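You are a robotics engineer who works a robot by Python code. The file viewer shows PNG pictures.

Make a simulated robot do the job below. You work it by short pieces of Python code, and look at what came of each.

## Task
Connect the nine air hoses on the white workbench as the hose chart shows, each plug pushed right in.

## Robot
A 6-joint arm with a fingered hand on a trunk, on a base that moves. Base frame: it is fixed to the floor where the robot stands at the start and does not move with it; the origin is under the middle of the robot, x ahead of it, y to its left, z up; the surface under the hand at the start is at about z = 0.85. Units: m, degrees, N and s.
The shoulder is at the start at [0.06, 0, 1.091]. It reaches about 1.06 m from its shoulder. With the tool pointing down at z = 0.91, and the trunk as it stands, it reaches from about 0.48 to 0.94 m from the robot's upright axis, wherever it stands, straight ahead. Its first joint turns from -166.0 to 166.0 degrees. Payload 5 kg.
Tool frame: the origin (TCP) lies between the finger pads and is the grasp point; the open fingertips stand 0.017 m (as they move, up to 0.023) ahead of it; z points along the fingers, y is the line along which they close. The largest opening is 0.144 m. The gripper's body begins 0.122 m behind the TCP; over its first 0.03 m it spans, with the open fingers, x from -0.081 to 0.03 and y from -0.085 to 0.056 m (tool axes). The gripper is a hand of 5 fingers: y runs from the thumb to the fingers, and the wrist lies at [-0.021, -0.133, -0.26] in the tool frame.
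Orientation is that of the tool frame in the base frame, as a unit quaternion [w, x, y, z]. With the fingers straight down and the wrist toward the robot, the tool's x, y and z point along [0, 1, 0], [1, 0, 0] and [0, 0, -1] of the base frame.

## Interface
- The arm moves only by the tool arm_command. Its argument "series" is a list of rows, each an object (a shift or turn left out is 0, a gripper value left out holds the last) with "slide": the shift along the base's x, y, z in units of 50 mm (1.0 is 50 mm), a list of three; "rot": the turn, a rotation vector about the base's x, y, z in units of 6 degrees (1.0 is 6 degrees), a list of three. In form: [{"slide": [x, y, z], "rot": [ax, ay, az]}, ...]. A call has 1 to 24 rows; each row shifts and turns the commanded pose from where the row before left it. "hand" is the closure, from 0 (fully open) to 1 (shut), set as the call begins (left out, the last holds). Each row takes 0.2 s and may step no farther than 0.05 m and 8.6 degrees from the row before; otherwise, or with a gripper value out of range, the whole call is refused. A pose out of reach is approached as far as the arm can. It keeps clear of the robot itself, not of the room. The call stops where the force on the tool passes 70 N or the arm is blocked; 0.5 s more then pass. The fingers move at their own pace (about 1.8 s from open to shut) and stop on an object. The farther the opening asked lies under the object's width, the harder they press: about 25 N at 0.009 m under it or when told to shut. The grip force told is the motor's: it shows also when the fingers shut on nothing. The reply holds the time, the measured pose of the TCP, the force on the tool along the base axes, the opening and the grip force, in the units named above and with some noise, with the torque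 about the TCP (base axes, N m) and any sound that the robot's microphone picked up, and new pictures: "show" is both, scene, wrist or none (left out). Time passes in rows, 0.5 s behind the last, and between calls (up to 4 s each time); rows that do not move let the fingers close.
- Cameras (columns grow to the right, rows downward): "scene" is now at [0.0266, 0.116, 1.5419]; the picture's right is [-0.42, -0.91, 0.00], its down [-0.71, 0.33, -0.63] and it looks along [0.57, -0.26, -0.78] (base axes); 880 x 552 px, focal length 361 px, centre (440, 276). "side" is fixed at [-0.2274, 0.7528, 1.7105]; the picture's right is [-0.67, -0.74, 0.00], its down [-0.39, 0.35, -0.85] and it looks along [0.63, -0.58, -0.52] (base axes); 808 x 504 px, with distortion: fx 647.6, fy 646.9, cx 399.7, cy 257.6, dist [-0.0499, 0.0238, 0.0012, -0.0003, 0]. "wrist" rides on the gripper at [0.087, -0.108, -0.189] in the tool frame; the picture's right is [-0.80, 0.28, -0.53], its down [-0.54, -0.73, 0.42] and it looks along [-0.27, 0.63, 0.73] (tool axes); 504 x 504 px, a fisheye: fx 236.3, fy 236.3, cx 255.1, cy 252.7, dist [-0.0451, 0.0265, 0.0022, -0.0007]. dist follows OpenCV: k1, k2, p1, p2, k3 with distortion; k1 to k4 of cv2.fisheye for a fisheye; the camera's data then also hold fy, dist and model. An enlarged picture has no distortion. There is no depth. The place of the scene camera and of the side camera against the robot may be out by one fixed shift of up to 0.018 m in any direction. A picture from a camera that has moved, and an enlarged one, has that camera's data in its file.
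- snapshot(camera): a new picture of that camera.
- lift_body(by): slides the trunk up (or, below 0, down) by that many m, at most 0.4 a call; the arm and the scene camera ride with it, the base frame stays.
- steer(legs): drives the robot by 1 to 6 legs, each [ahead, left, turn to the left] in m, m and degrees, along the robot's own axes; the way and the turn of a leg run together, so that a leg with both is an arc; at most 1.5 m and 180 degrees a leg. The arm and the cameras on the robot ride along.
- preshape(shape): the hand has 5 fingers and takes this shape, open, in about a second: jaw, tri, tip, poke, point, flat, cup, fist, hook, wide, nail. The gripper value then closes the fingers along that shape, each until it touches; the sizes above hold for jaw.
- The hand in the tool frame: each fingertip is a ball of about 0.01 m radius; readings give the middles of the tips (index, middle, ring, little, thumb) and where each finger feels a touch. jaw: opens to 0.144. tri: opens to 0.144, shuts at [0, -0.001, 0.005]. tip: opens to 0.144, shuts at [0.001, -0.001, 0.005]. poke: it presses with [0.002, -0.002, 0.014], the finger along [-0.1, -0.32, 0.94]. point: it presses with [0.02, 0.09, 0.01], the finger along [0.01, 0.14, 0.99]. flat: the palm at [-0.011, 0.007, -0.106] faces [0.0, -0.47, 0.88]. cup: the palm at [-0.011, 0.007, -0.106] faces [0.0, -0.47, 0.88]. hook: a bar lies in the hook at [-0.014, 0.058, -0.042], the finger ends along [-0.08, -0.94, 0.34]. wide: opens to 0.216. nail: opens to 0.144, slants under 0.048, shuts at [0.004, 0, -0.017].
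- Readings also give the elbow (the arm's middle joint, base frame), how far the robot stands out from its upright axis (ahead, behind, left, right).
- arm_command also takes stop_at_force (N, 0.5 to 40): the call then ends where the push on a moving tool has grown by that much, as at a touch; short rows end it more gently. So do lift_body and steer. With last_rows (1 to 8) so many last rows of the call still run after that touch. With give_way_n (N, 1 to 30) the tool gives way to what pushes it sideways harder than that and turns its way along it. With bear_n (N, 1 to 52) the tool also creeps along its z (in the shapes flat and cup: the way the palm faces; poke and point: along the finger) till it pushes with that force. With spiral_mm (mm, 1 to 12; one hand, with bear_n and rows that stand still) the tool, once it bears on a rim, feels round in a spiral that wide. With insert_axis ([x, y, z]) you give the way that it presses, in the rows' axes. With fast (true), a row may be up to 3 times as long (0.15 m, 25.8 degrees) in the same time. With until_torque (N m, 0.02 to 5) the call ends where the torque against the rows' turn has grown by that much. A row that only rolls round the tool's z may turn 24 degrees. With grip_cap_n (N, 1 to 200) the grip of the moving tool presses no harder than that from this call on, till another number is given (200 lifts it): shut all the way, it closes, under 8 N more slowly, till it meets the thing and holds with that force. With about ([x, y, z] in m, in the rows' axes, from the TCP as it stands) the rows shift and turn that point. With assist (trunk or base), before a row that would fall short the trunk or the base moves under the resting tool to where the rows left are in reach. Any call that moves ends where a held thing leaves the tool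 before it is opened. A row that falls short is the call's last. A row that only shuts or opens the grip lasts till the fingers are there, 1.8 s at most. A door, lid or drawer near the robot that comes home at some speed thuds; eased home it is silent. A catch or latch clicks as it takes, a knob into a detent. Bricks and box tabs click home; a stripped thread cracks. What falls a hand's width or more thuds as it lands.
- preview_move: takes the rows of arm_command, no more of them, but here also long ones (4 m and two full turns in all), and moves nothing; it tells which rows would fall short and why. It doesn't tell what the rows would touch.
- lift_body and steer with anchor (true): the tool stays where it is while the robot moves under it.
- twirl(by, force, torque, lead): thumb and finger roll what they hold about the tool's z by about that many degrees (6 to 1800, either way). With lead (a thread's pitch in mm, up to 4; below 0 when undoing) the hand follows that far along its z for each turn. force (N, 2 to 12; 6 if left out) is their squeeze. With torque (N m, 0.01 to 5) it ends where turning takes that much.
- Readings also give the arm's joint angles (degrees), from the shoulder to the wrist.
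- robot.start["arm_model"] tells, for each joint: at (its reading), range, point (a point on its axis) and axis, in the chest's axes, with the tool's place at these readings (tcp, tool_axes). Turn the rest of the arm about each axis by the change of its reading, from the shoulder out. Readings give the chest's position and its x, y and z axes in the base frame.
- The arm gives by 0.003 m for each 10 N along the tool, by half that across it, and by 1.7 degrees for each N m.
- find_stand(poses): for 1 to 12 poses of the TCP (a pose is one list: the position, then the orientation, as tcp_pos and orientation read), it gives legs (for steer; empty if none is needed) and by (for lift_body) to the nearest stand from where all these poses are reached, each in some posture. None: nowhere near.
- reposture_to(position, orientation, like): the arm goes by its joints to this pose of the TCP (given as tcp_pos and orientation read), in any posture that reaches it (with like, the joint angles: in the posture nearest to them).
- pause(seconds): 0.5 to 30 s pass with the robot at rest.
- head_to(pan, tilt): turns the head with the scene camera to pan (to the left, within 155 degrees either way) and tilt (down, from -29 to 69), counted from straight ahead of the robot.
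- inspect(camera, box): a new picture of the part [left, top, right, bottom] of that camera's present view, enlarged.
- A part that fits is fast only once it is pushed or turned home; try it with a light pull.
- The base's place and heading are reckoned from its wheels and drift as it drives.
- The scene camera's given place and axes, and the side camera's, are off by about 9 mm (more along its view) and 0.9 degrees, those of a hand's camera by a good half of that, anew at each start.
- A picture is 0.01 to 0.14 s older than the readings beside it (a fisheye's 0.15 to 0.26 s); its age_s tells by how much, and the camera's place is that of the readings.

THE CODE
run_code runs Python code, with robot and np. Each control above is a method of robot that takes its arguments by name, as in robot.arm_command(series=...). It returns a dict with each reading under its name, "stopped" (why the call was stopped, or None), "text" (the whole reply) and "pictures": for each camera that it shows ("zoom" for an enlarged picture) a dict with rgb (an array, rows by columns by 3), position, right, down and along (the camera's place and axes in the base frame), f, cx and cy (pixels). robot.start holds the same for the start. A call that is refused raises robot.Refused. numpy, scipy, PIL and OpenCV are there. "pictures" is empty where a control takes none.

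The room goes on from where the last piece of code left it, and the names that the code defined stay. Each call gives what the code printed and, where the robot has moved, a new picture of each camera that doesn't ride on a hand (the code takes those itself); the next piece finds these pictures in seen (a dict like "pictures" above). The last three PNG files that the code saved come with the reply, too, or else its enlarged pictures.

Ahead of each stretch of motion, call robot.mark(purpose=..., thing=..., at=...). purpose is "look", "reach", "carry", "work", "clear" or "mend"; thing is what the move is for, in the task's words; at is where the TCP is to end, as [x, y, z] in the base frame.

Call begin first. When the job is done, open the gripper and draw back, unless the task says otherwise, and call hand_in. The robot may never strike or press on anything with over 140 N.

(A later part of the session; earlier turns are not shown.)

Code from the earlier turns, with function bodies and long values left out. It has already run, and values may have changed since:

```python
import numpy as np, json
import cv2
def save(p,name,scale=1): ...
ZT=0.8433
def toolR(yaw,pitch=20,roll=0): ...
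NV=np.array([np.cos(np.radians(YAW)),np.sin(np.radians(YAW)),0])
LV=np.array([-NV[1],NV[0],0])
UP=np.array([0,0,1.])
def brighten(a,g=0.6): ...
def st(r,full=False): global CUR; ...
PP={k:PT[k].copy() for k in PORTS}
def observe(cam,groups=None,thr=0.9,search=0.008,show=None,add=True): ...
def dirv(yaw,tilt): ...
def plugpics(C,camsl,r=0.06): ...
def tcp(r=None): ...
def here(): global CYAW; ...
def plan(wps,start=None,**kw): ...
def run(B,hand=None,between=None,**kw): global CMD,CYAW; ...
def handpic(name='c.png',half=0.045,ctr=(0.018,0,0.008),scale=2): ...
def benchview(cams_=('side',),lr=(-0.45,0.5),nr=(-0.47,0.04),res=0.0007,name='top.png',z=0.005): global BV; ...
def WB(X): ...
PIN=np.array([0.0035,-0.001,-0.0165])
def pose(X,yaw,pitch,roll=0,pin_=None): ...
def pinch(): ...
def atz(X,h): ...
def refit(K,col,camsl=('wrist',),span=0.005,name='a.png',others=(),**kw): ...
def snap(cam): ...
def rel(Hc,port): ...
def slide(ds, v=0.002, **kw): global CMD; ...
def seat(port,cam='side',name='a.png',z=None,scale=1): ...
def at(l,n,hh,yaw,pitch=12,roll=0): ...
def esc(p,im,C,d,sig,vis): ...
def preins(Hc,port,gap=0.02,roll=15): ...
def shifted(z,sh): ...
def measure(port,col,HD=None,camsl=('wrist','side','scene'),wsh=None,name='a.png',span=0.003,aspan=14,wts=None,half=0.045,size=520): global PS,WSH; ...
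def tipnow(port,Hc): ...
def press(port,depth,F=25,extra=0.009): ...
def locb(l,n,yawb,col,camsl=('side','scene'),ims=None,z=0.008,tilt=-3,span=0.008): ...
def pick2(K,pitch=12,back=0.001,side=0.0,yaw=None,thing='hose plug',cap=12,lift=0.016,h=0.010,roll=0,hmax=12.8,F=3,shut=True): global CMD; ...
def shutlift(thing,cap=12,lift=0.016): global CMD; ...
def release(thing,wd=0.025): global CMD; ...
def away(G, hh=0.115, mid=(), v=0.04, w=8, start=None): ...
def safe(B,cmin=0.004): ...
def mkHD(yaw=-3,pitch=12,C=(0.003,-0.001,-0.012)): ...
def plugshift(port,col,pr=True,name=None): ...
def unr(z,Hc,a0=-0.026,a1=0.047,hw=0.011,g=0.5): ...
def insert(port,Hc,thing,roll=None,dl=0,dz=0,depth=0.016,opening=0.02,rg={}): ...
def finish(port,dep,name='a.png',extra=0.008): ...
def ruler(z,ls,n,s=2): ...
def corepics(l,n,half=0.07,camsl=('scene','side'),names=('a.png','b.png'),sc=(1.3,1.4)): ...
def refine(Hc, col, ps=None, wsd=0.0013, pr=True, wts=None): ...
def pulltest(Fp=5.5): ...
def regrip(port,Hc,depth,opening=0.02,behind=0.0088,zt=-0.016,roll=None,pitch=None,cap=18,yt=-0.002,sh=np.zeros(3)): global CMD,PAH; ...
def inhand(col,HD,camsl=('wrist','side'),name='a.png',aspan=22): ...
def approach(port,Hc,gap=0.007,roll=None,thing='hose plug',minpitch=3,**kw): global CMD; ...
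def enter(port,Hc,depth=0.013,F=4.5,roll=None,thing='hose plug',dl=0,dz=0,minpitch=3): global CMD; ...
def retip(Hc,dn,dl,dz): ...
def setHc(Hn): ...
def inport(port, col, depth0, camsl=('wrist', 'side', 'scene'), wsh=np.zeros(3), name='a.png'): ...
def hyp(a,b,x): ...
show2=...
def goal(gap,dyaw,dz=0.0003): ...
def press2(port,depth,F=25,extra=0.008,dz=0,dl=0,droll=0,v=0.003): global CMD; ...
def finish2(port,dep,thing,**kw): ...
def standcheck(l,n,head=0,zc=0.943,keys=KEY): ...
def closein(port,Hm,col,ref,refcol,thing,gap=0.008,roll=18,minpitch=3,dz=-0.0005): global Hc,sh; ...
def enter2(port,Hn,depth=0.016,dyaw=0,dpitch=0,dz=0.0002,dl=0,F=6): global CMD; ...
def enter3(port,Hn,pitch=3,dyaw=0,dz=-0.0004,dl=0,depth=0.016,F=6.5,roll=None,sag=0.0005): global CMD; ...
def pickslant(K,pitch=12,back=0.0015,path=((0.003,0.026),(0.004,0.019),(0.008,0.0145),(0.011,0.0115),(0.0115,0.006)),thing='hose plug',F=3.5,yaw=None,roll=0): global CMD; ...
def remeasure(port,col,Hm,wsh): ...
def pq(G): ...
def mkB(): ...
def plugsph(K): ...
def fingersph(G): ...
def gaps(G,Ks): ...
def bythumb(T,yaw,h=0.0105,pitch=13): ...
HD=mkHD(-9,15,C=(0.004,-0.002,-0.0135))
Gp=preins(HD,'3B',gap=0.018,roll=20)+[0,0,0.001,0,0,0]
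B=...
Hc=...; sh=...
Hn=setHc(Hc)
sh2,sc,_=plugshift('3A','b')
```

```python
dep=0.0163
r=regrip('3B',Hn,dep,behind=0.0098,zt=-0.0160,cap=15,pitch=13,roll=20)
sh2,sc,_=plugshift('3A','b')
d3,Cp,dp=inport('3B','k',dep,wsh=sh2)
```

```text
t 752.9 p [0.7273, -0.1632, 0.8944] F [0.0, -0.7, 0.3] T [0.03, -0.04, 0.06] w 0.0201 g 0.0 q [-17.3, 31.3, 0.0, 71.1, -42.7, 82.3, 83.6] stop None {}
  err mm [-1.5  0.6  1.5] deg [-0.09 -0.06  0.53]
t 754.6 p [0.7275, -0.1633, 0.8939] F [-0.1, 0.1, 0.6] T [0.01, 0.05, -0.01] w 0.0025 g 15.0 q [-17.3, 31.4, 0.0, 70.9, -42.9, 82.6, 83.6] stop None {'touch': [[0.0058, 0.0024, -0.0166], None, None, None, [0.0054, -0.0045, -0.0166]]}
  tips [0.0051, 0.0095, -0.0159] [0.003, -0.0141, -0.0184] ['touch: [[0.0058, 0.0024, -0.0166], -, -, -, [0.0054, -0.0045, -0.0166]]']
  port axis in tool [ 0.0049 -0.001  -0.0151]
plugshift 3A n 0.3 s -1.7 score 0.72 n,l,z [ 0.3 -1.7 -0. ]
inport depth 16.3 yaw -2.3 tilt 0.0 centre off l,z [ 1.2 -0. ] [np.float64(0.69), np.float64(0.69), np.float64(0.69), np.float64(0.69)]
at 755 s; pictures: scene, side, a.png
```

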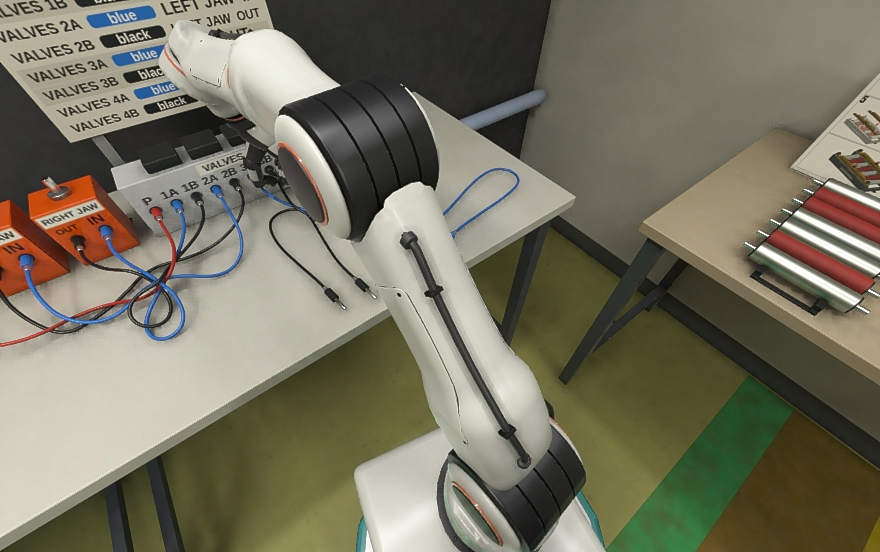

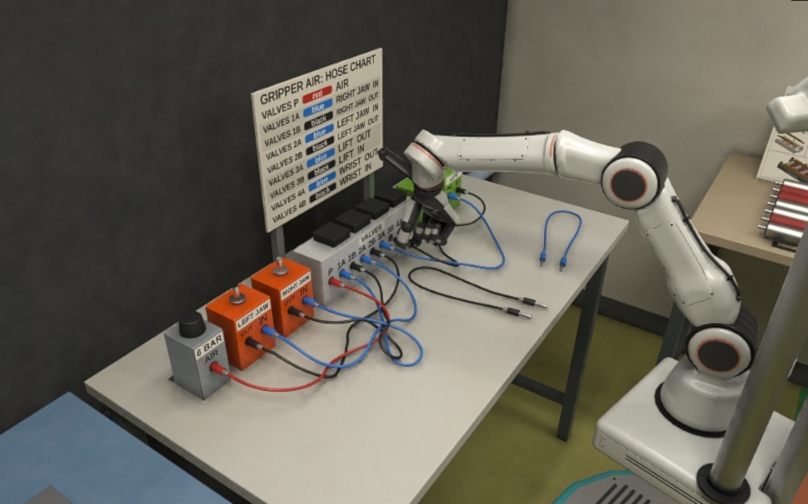

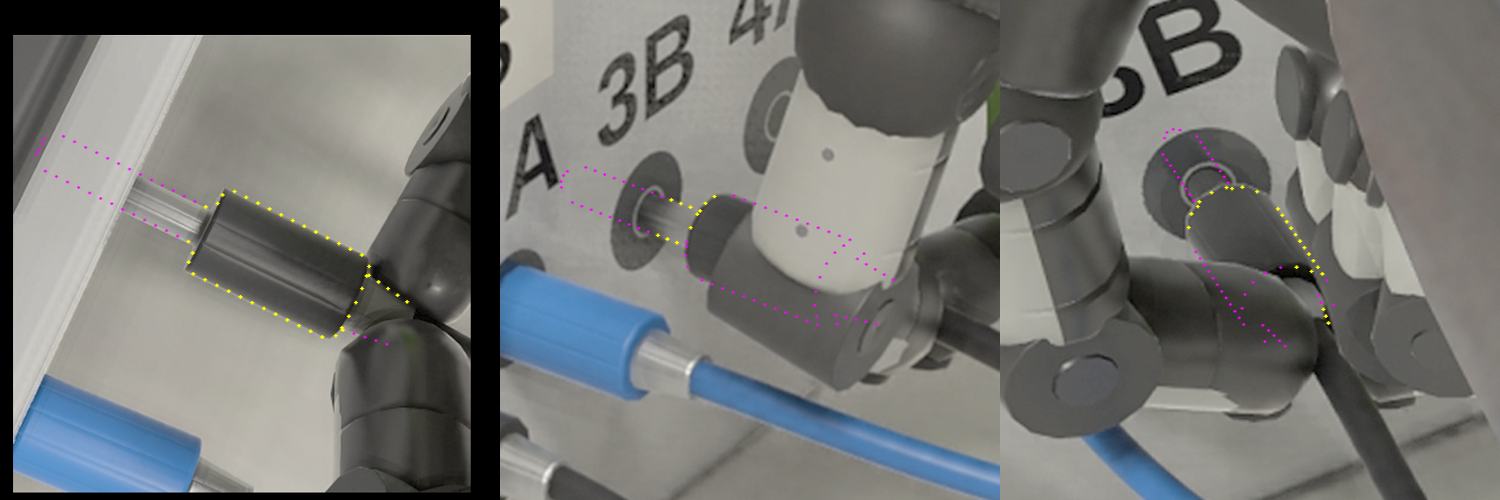

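```python
sn=finish2('3B',0.0145,'black hose plug',dz=0.0004,dl=-0.0003)
sh2,sc,_=plugshift('3A','b'); sh3,sc,_=plugshift('3B','k')
o=benchview(('side','scene'),lr=(-0.8,-0.05),nr=(-0.45,0.04),res=0.0006)
```

```text
t 756.6 p [0.7463, -0.16, 0.8936] F [-18.1, -5.4, 1.1] T [0.11, -0.27, -0.19] w 0.0032 g 15.1 q [-17.0, 35.2, 0.0, 65.2, -43.4, 85.0, 82.1] stop None {'touch': [[0.0066, 0.0039, -0.0156], None, None, None, [0.001, -0.0057, -0.0181]], 'heard': 'snap'}
  >> ['touch: [[0.0066, 0.0039, -0.0156], -, -, -, [0.001, -0.0057, -0.0181]]', 'heard: snap']
  err mm [-3.5 -1.8 -0.7] deg [-0.07  0.03  0.26]
  moved n,l,z [19.  -1.3 -0.3] F n,l,z [-18.9  -1.    1.1]
snap True
t 757.6 p [0.742, -0.16, 0.8939] F [4.8, 0.6, -0.2] T [0.03, 0.06, 0.0] w 0.0026 g 15.0 q [-17.1, 33.9, 0.0, 67.0, -43.2, 84.1, 82.3] stop None {'touch': [[0.0063, 0.0018, -0.0159], None, None, None, [0.0043, -0.0047, -0.0179]]}
  >> ['touch: [[0.0063, 0.0018, -0.0159], -, -, -, [0.0043, -0.0047, -0.0179]]']
  err mm [6.4 2.6 0.3] deg [ 0.38  0.28 -0.18]
  moved n,l,z [-4.2  1.   0.3] F n,l,z [ 4.8 -0.5 -0.2]
pull 4.8
plugshift 3A n -0.9 s -0.5 score 0.81 n,l,z [-0.9 -0.5  0.1]
plugshift 3B n -0.9 s -0.4 score 0.56 n,l,z [-0.8 -0.4  0.2]
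at 758 s; pictures: scene, side, a.png, top0.png, top1.png
```

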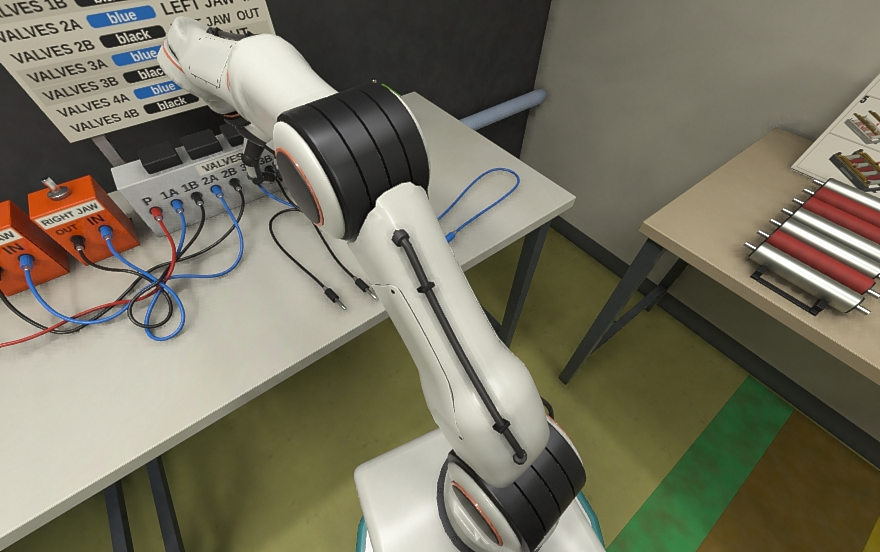

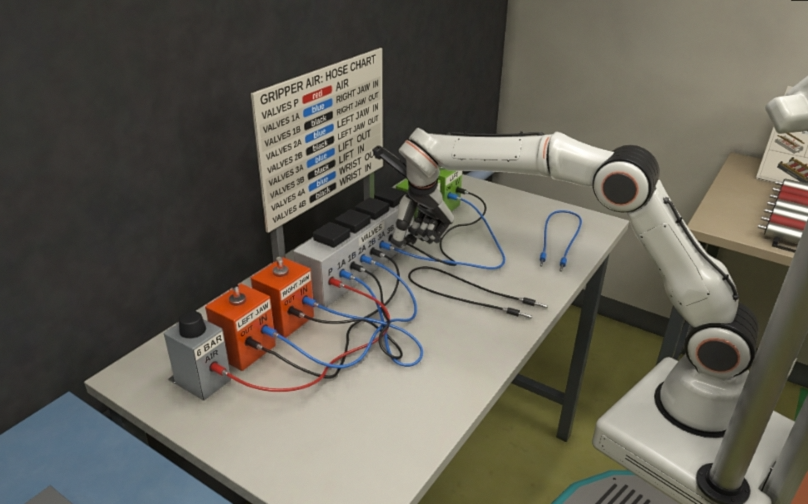

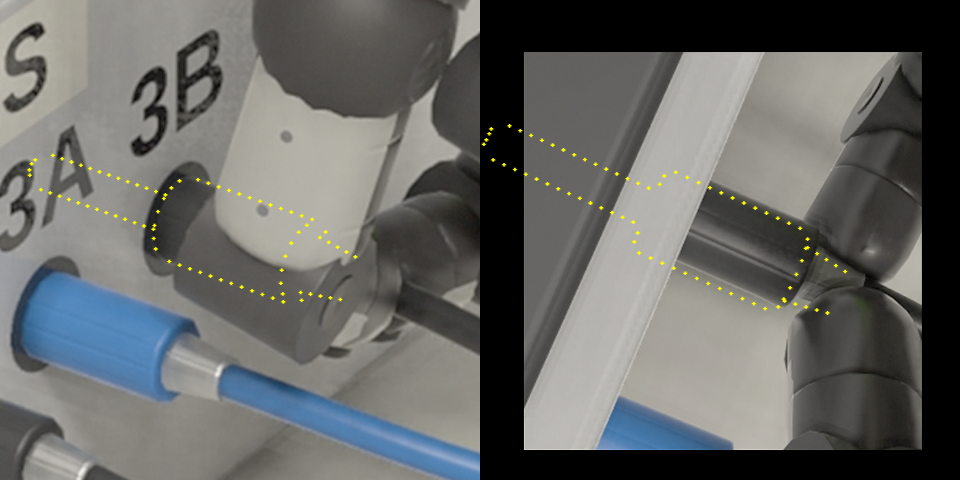

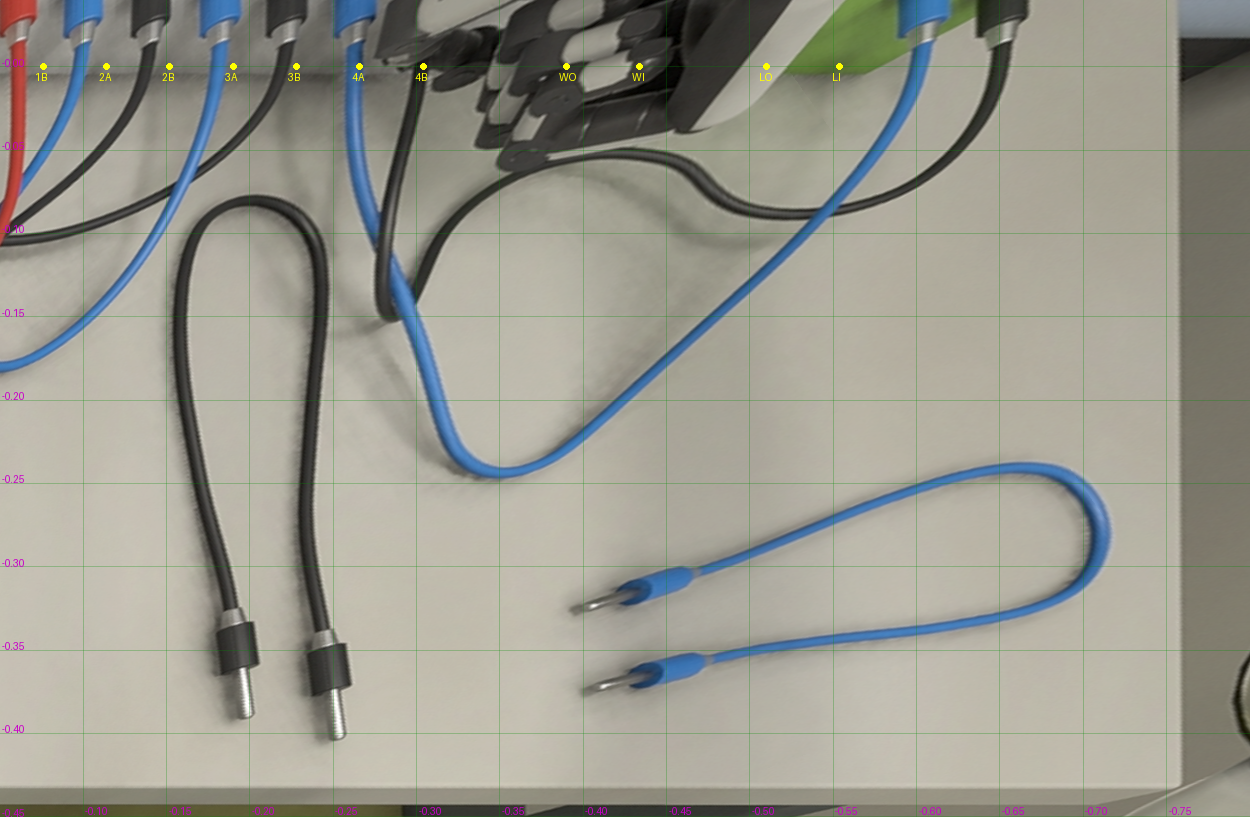

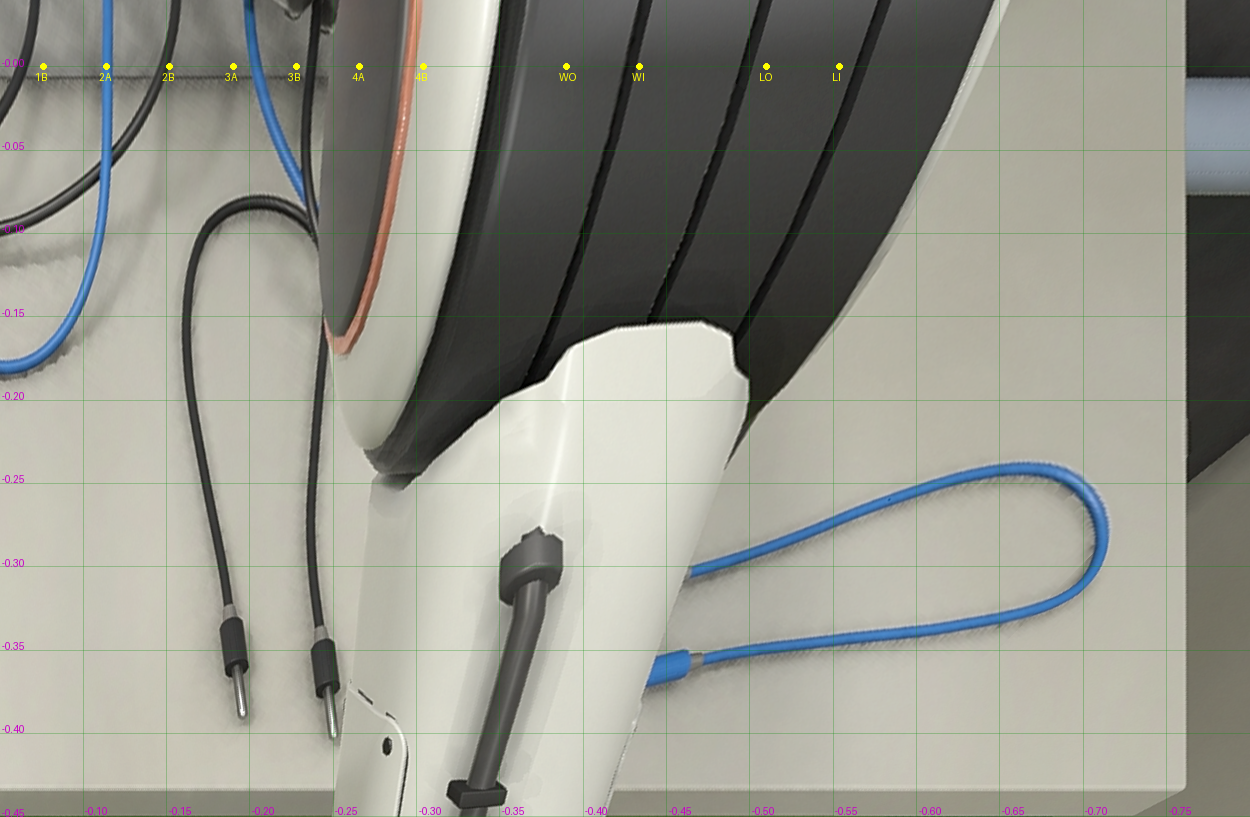

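```python
ims=[]
KA=locb(-0.438,-0.314,104,'b',camsl=('side',),ims=ims,z=0.0065,tilt=0,span=0.008)
KB=locb(-0.446,-0.363,104,'b',camsl=('side',),ims=ims,z=0.0065,tilt=0,span=0.008)
save(np.hstack(ims),'c.png',1.4)
print('twin along,left',(KB[0]-KA[0])@dirv(KA[1],0),(KB[0]-KA[0])@dirv(KA[1]+90,0))
G=pose(atz(KA[0],0.042)-0.002*dirv(KA[1]+90,0),KA[1],13,8)
mid=[at(-0.31,-0.17,0.125,52,13,15)]
B=away(G,hh=0.12,mid=mid,w=8)
if safe(B):
    release('black hose plug in 3B',0.025)
    B=away(G,hh=0.12,mid=mid,w=8)
    robot.mark(purpose='reach',thing='blue hose plug for WRIST OUT',at=G[:3].tolist());r=run(B)
    K2=refit(KA,'b',camsl=('wrist',),span=0.005)
    seat('3B',name='b.png',scale=0.6)
    vs=observe('scene',add=False);vw=observe('wrist',add=False)
```

```text
loc [ 0.5227 -0.435   0.8576] yaw 121.1 tilt -0.5 score 0.57 bench [-0.4395 -0.3125  0.0065]
loc [ 0.4751 -0.4537  0.8576] yaw 117.2 tilt -0.4 score 0.58 bench [-0.4465 -0.3632  0.0065]
twin along,left 0.008609353218469252 0.050453703129502626
rows 16 end q [ 27.  10.   0. 106.  15.  73. -89.] err 0.0000 margins [137.  84.  41. 120.  78.  83.] j6min 57 maxstep 15.0 wrist n max -0.113
  clearance to boxes [('thTip', 24), ('thIP', 25), ('ixTip', 26)] to bench [('ixTip', 30), ('ixDIP', 33)]
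PREVIEW: every row is in reach
t 759.5 p [0.7417, -0.1593, 0.8942] F [0.4, 0.5, 0.2] T [-0.01, -0.01, 0.0] w 0.0256 g 0.2 q [-17.1, 34.1, 0.0, 66.7, -43.3, 84.3, 82.3] stop None {}
  tips [0.0033, 0.0219, -0.0166] [0.0031, -0.0237, -0.0173] []
t 763.8 p [0.5209, -0.4341, 0.8768] F [0.6, 0.0, -1.0] T [-0.02, 0.02, 0.0] w 0.0258 g 0.0 q [27.4, 9.8, 0.0, 106.0, 15.0, 73.2, -89.4] stop None {}
  err mm [-2.2  0.3  0.6] deg [-0.14  0.26 -0.07]
refit [ 0.5234 -0.4338  0.8576] 121.2 -0.3 score 0.54 moved mm [0.7 1.2 0. ] bench [-0.4385 -0.3115  0.0065]
scene 4A(0.3,0.2) 4B(0.3,0.2) WO(0.4,0.1) WI(0.5,0.1)
wrist 4A(0.5,-0.1) 4B(0.7,-0.2) WO(0.9,-0.5) WI(1.1,-0.5)
at 764 s; pictures: scene, side, c.png, a.png, b.png
```

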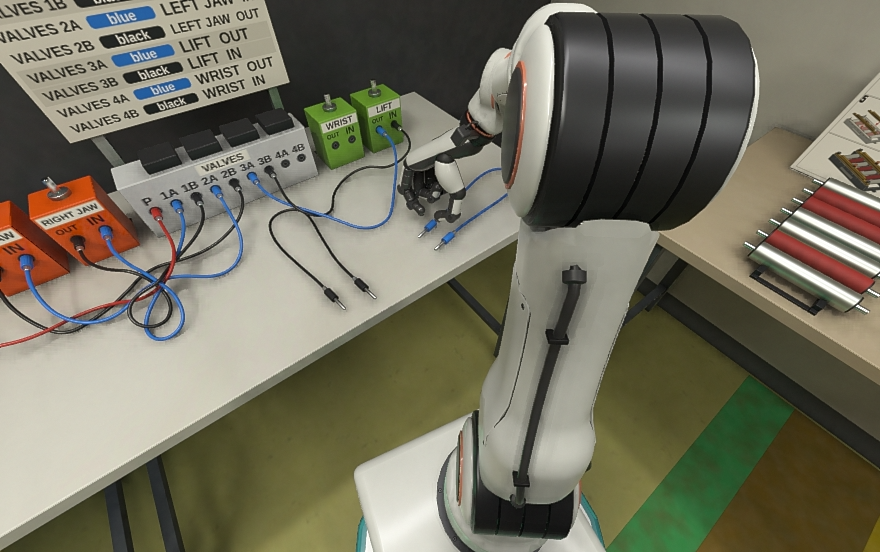

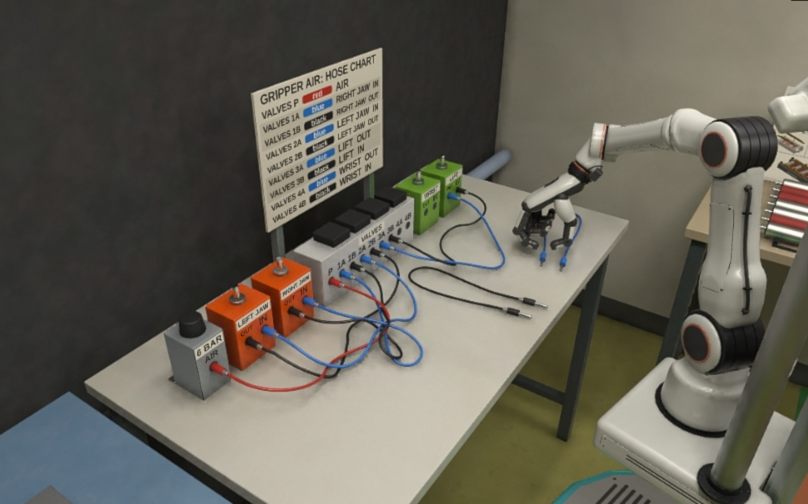

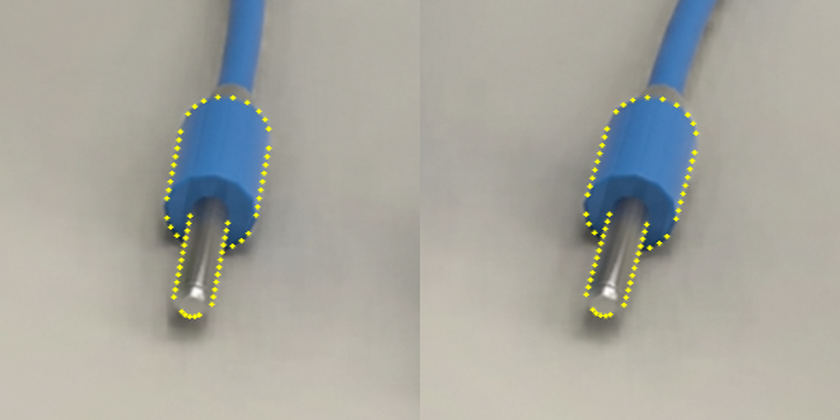

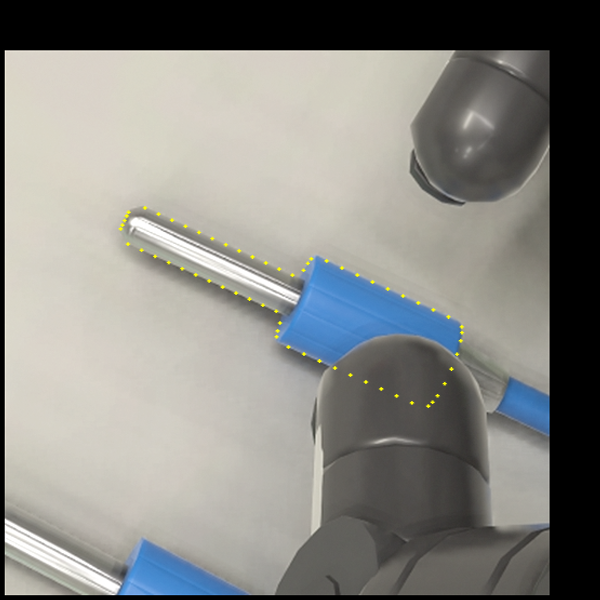

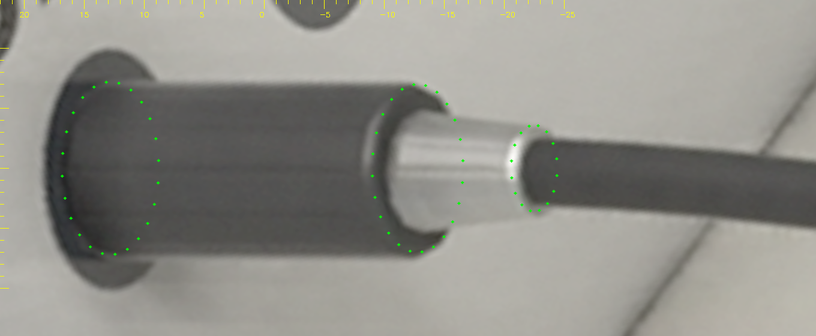

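```python
print(here())
print(K2, KB)
```

```text
[  0.5209  -0.4341   0.8768 120.9596  13.2593   7.9278]
(array([ 0.5234, -0.4338,  0.8576]), np.float64(121.17849135105095), np.float64(-0.33822543446863007)) (array([ 0.4751, -0.4537,  0.8576]), np.float64(117.17020397804335), np.float64(-0.35399063241814555))
at 764 s; pictures: none, as the robot has not moved
```

```python
s1=snap('scene');s2=snap('side');s3=snap('wrist')
save(s1['rgb'],'a.png');save(s2['rgb'],'b.png');save(cv2.resize(s3['rgb'],(900,900)),'c.png')
```

```text
at 764 s; pictures: a.png, b.png, c.png
```

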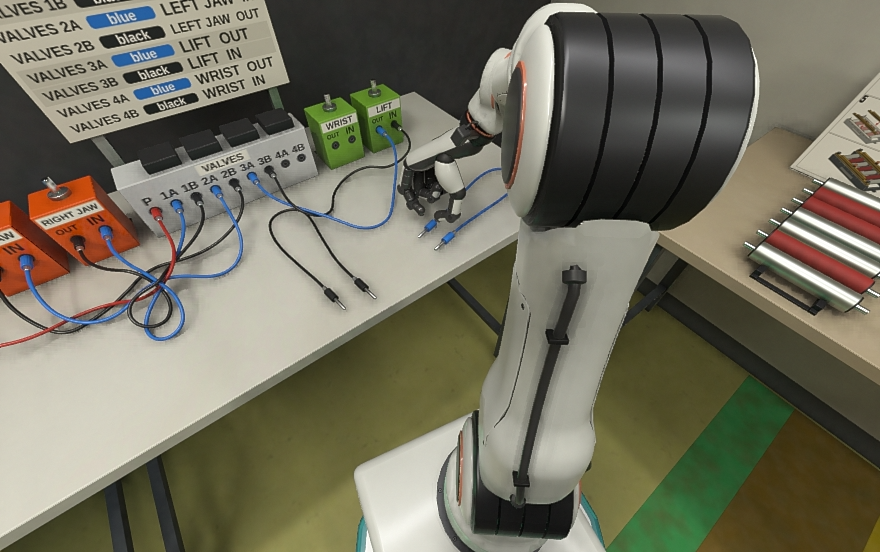

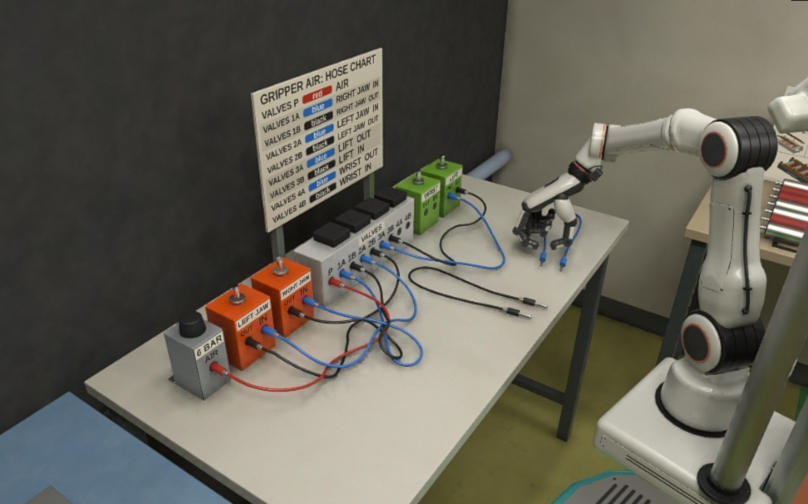

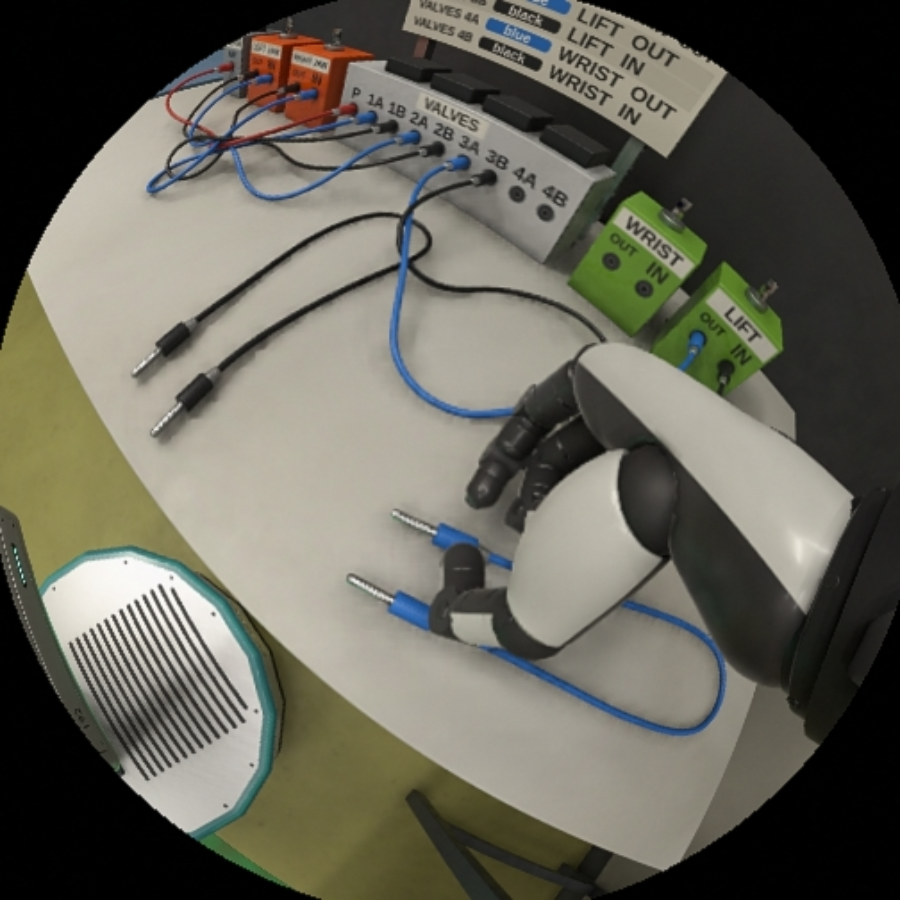

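```python
C,yw,tl=K2;lf=dirv(yw+90,0);X=C-0.0015*dirv(yw,0)
path=[(2,0.026,8),(3,0.016,8),(8,0.0142,8),(16,0.0135,6),(22,0.012,3),(24,0.0105,0.5),(24,0.006,0)]
for s,h,ro in path:
    G=pose(atz(X-s*0.001*lf,h),yw,13,ro)
    F=fingersph(G)
    print(s,h,ro,gaps(G,[K2,KB]),'low th %.1f ix %.1f'%(min(a[2]-r-ZT for a,r in F['th'])*1000,min(a[2]-r-ZT for a,r in F['ix'])*1000))
print(CUR['fingertips'],PIN)
```

```text
2 0.026 8 {'th0': np.float64(12.0), 'th1': np.float64(9.1), 'ix0': np.float64(12.5), 'ix1': np.float64(61.5)} low th 18.0 ix 12.4
3 0.016 8 {'th0': np.float64(4.6), 'th1': np.float64(-0.5), 'ix0': np.float64(9.5), 'ix1': np.float64(61.1)} low th 8.0 ix 2.4
8 0.0142 8 {'th0': np.float64(-0.5), 'th1': np.float64(-0.7), 'ix0': np.float64(14.0), 'ix1': np.float64(65.9)} low th 6.2 ix 0.6
16 0.0135 6 {'th0': np.float64(-6.9), 'th1': np.float64(1.5), 'ix0': np.float64(22.1), 'ix1': np.float64(74.0)} low th 4.8 ix 0.7
22 0.012 3 {'th0': np.float64(-11.4), 'th1': np.float64(3.4), 'ix0': np.float64(28.1), 'ix1': np.float64(80.1)} low th 2.1 ix 0.5
24 0.0105 0.5 {'th0': np.float64(-13.6), 'th1': np.float64(3.5), 'ix0': np.float64(30.1), 'ix1': np.float64(82.1)} low th -0.4 ix -0.0
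24 0.006 0 {'th0': np.float64(-16.6), 'th1': np.float64(2.3), 'ix0': np.float64(30.0), 'ix1': np.float64(82.0)} low th -5.1 ix -4.3
[[0.0043, 0.0225, -0.0163], [-0.013, -0.0069, -0.0667], [-0.0348, -0.0105, -0.0785], [-0.0507, -0.0117, -0.0886], [0.0031, -0.0237, -0.0173]] [ 0.0035 -0.001  -0.0165]
at 764 s; pictures: none, as the robot has not moved
```

```python
path=[(2,0.026,8),(3.5,0.0168,8),(8,0.015,8),(16,0.014,6),(21,0.0125,3),(23,0.011,0.5),(23,0.006,0)]
m=here();ywh=m[3]+(yw-m[3]+180)%360-180
W=[pose(atz(X-s*0.001*lf,h),ywh,13,ro) for s,h,ro in path]
robot.mark(purpose='reach',thing='blue hose plug for WRIST OUT',at=W[-2][:3].tolist());CMD=None
B=plan(W,v=0.004,w=2.5,ease=False)
if safe(B):
    r=run(B,stop_at_force=3.5)
    p,R=tcp();hs=[round(float((p+R@f)[2]-ZT)*1000,1) for f in (CUR['fingertips'][0],CUR['fingertips'][4])];print('  tip heights',hs,'pinch along,left',round((pinch()-C)@dirv(yw,0)*1000,1),round((pinch()-C)@lf*1000,1),here())
    z=handpic(None,half=0.045,ctr=(0.012,0.005,-0.012));ps=[z]+plugpics(pinch()+0.005*dirv(yw,0),('side','scene'),0.04)
    save(np.hstack([cv2.resize(brighten(q['rgb'],0.75),(int(q['rgb'].shape[1]*400/q['rgb'].shape[0]),400)) for q in ps]),'a.png')
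```

```text
rows 14 end q [ 28.  13.   0. 110.  29.  66. -99.] err 0.0000 margins [136.  94.  37. 135.  91.  73.] j6min 66 maxstep 3.0 wrist n max -0.372
  clearance to boxes [('lit', 214), ('ixPIP', 215), ('ring', 217)] to bench [('thIP', -4), ('thTip', -4)]
PREVIEW: every row is in reach
t 767.2 p [0.5447, -0.4238, 0.8432] F [-0.7, -0.3, 0.9] T [0.01, 0.01, 0.01] w 0.0259 g 0.1 q [28.1, 12.8, 0.0, 109.3, 27.6, 66.8, -98.3] stop stopped in row 14: the force on the tool changed by as much as was asked; the commanded pose now lies on the row's line, as far along as the tool got {'touch': [None, None, None, None, [-0.002, -0.0153, -0.0077]]}
  >> ['touch: [-, -, -, -, [-0.002, -0.0153, -0.0077]]']
  tip heights [8.7, 10.8] pinch along,left -2.8 -22.5 [  0.5447  -0.4238   0.8432 121.2702  13.0737   0.6422]
at 767 s; pictures: scene, side, a.png
```

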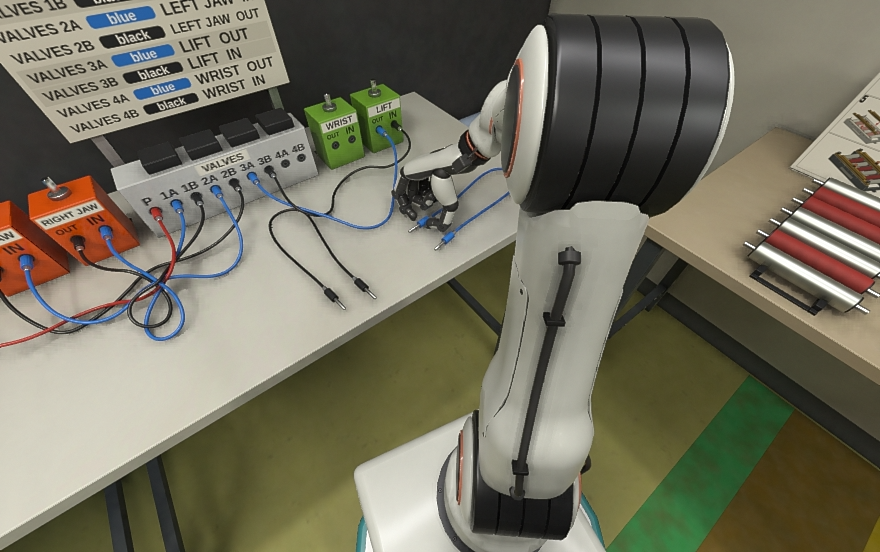

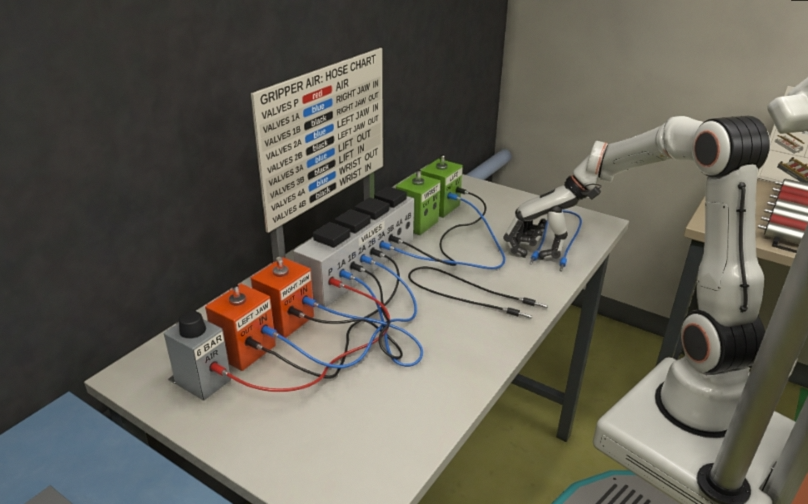

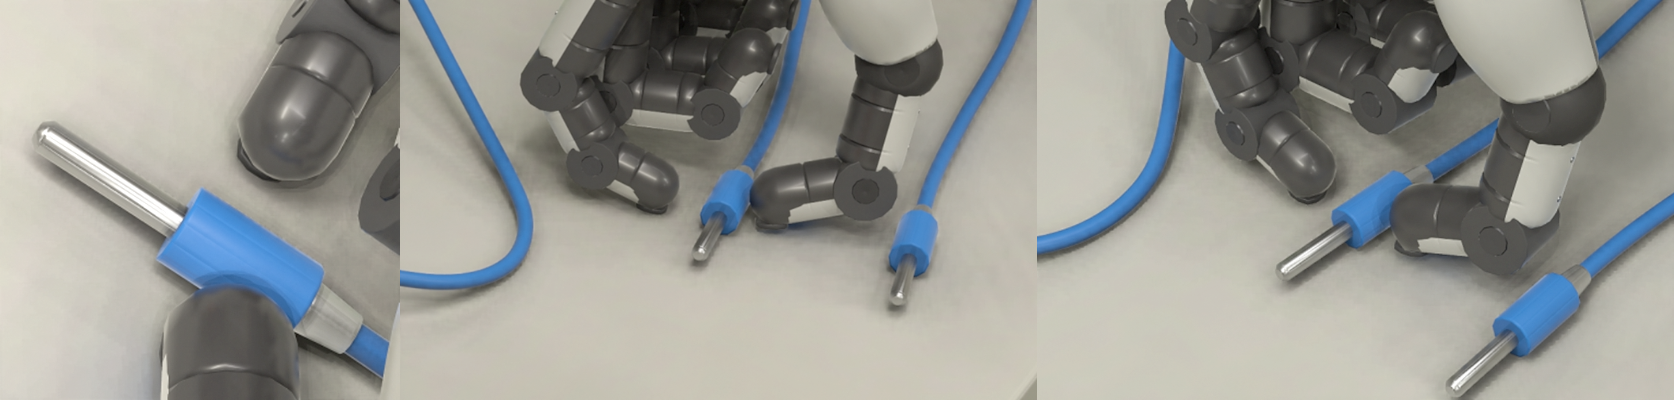

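```python
ok=shutlift('blue hose plug for WRIST OUT',cap=14,lift=0.018)
HD=mkHD(-3,12,C=(0.005,-0.0015,-0.0115))
Hc=inhand('b',HD,camsl=('wrist','side','scene'))
print({k:(np.round(v,4) if not isinstance(v,list) else None) for k,v in Hc.items()})
print(here())
```

```text
t 768.9 p [0.5451, -0.4227, 0.8434] F [-0.4, 0.2, 2.5] T [0.02, 0.01, 0.02] w 0.0104 g 4.9 q [28.1, 12.5, 0.0, 109.8, 28.2, 66.2, -98.7] stop None {'touch': [[0.0039, 0.007, -0.0123], None, None, None, [0.0013, -0.0091, -0.0147]]}
  tips [0.0058, 0.0149, -0.0163] [0.0027, -0.0175, -0.0192] ['touch: [[0.0039, 0.007, -0.0123], -, -, -, [0.0013, -0.0091, -0.0147]]']
t 770.1 p [0.5466, -0.4236, 0.8607] F [-0.5, -1.1, -0.1] T [0.0, -0.02, 0.01] w 0.0087 g 6.2 q [28.1, 11.5, 0.0, 108.5, 26.4, 68.1, -97.4] stop None {'touch': [[0.0056, 0.006, -0.015], None, None, None, [0.0016, -0.0073, -0.0159]]}
  >> ['touch: [[0.0056, 0.006, -0.015], -, -, -, [0.0016, -0.0073, -0.0159]]']
  err mm [ 1.5 -0.9 -0.7] deg [-0.01 -0.1  -0.06]
fit3 C [ 0.0035 -0.002  -0.0129] yaw 1.8 pitch 8.6 scores [0.65, 0.54, 0.66] alt [(0.012, [1.5, 1.1, -2.8]), (0.284, [-1.0, -0.6, 1.4]), (0.458, [-5.7, -4.8, 8.7])]
{'C': array([ 0.0035, -0.002 , -0.0129]), 'd': array([0.9882, 0.032 , 0.1496]), 'tip': array([ 0.0452, -0.0006, -0.0065]), 'yaw': np.float64(1.8317), 'pitch': np.float64(8.6063), 'Cw': array([ 0.5447, -0.424 ,  0.874 ]), 'dw': array([-0.4894,  0.8693,  0.069 ]), 'tipw': array([ 0.524 , -0.3873,  0.8769]), 'dl': array([0., 0., 0.]), 'vis': None}
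[  0.5466  -0.4236   0.8607 121.2366  12.5775   0.3632]
at 770 s; pictures: scene, side, a.png
```

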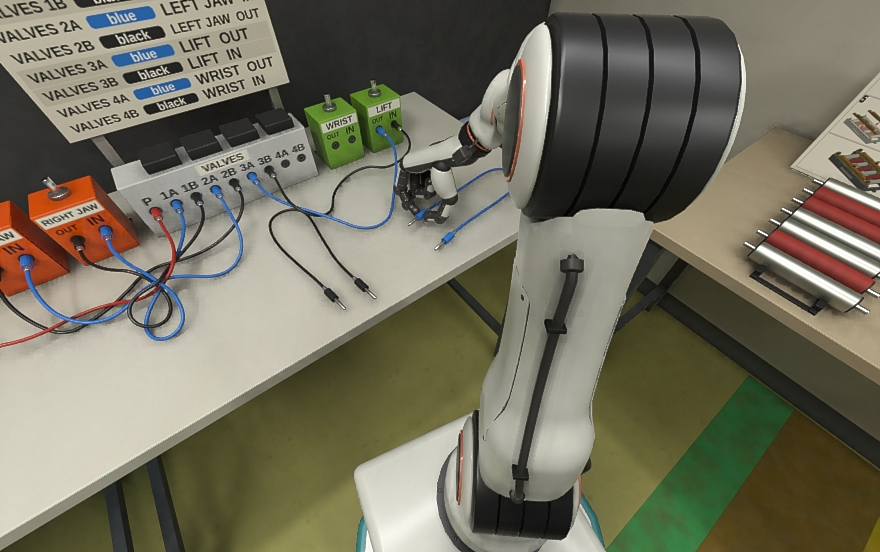

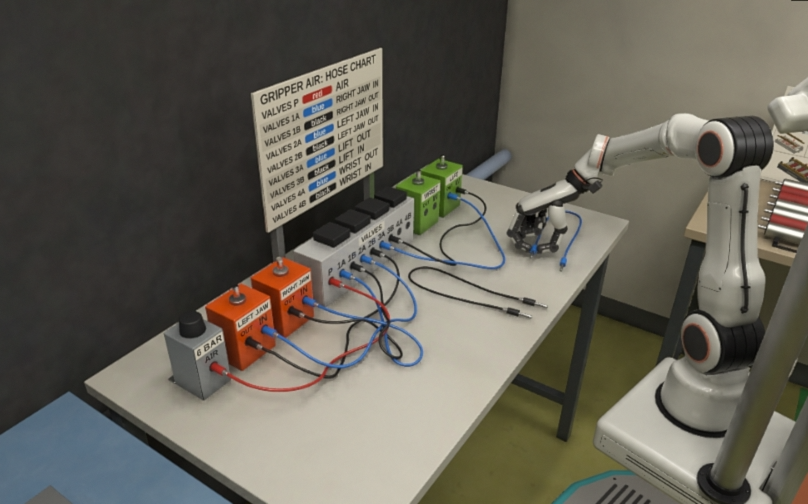

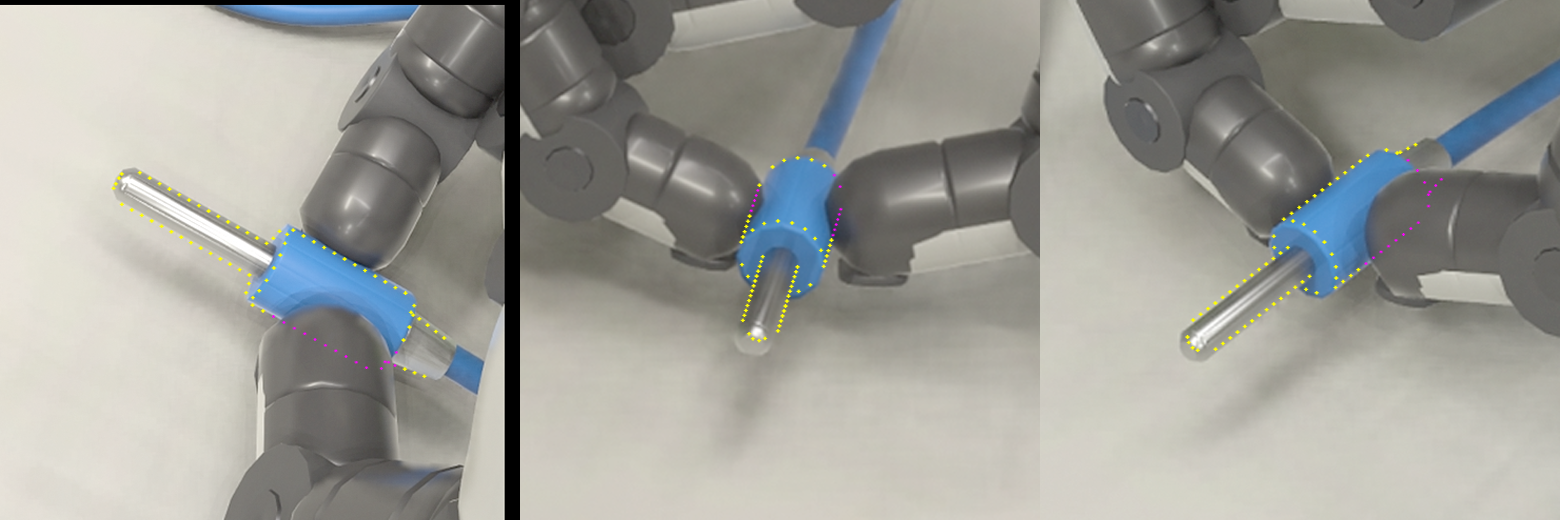

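```python
print({k:WB(PP[k]).round(4).tolist() for k in ('4A','4B','WO','WI','LO','LI')},WB(pinch()))
HD=mkHD(-1,11,C=(0.0042,-0.0018,-0.0122))
G=preins(HD,'WO',gap=0.02,roll=15);print(G, WB(G[:3]+toolR(*G[3:])@PIN))
m=here()
W=[at(-0.428,-0.26,0.062,108,12,2),at(-0.415,-0.19,0.10,72,12,7),at(-0.398,-0.125,0.095,32,11,12),G+np.r_[-0.012*NV+0.012*UP,3,0,0],G]
B=plan(W,v=0.035,w=8)
print(safe(B))
```

```text
{'4A': [-0.2658, -0.0, 0.058], '4B': [-0.3038, -0.0, 0.058], 'WO': [-0.3899, -0.0, 0.058], 'WI': [-0.4339, -0.0, 0.058], 'LO': [-0.51, -0.0, 0.058], 'LI': [-0.554, 0.0, 0.058]} [-0.4345 -0.2874  0.0265]
[ 0.7523 -0.3271  0.8963 12.4983 10.7321 14.9977] [-0.3918 -0.0637  0.0617]
rows 15 end q [ -4.  32.   0.  71. -45.  79.  72.] err 0.0000 margins [136.  86.  38. 119.  85.  75.] j6min 47 maxstep 16.0 wrist n max -0.132
  clearance to boxes [('thenar', 51), ('thTip', 53), ('thIP', 53)] to bench [('thIP', 17), ('thTip', 17)]
PREVIEW: every row is in reach
True
at 770 s; pictures: scene, side
```

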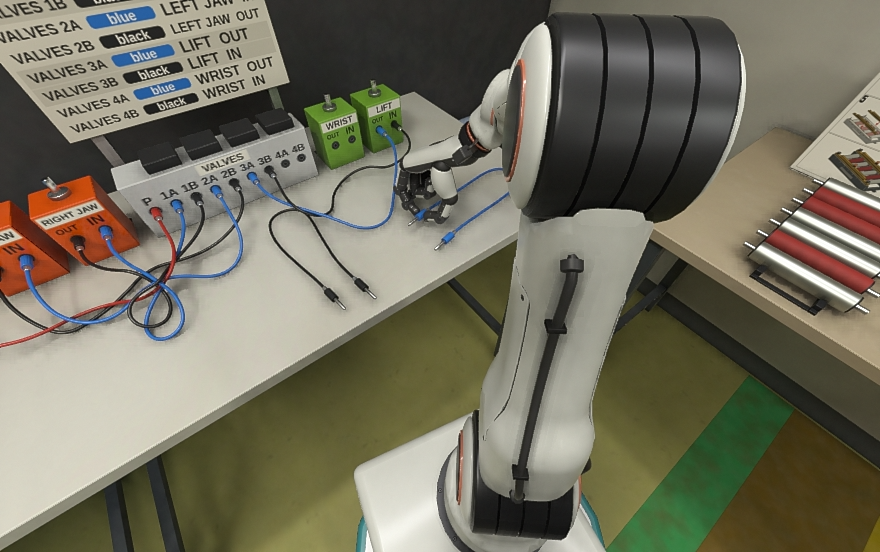

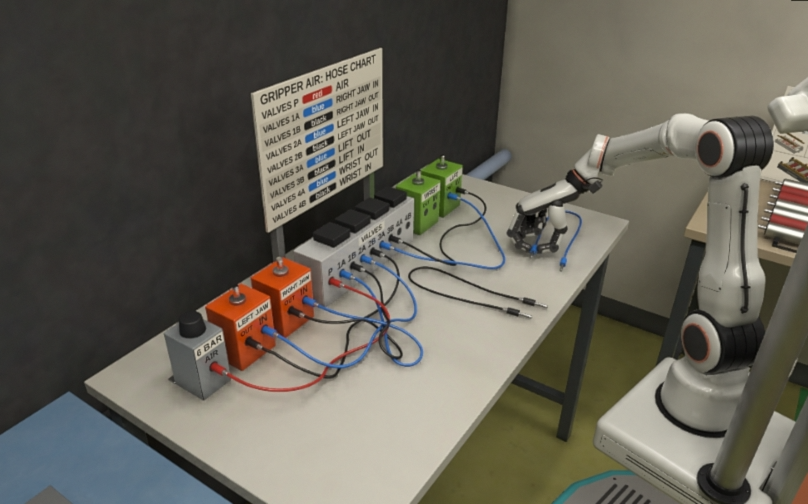

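```python
robot.mark(purpose='carry',thing='blue hose plug to WRIST OUT',at=G[:3].tolist())
r=run(B,grip_cap_n=16)
Hc=measure('WO','b',HD,wsh=None)
Hm=refine(Hc,'b');Hm['e']=rel(Hm,'WO');show2(Hm)
```

```text
t 773.6 p [0.7517, -0.3256, 0.8955] F [-0.1, 0.3, -0.4] T [-0.01, 0.0, 0.02] w 0.0082 g 7.0 q [-4.6, 31.6, 0.0, 70.7, -45.7, 79.8, 71.8] stop None {'touch': [[0.004, 0.0063, -0.0139], None, None, None, [0.0036, -0.0077, -0.0153]]}
  >> ['touch: [[0.004, 0.0063, -0.0139], -, -, -, [0.0036, -0.0077, -0.0153]]']
  err mm [-0.6  1.5 -0.8] deg [-0.33 -0.2  -0.33]
portshift n 0.8 s 0.0 score 0.37 graze 1.6
   side port off l -0.1 z -0.3 (0.98)
fit3 C [ 0.0036 -0.0022 -0.0108] yaw -3.7 pitch 10.0 scores [0.64, 0.25, 0.11] alt [(0.107, [0.1, 0.7, 2.4])]
  tip n,l,z [-20.6   3.9  -1.1] axis yaw 2.0 tilt 1.4
refine C [ 0.0034 -0.0019 -0.01  ] yaw -3.6 pitch 9.8 wrist shift n,l,z [ 0.4 -0.4  0.5] scores [0.53, 0.26, 0.16]
  tip n,l,z [-20.3   3.3  -1.2] axis yaw 1.9 tilt 1.7
at 776 s; pictures: scene, side, a.png
```

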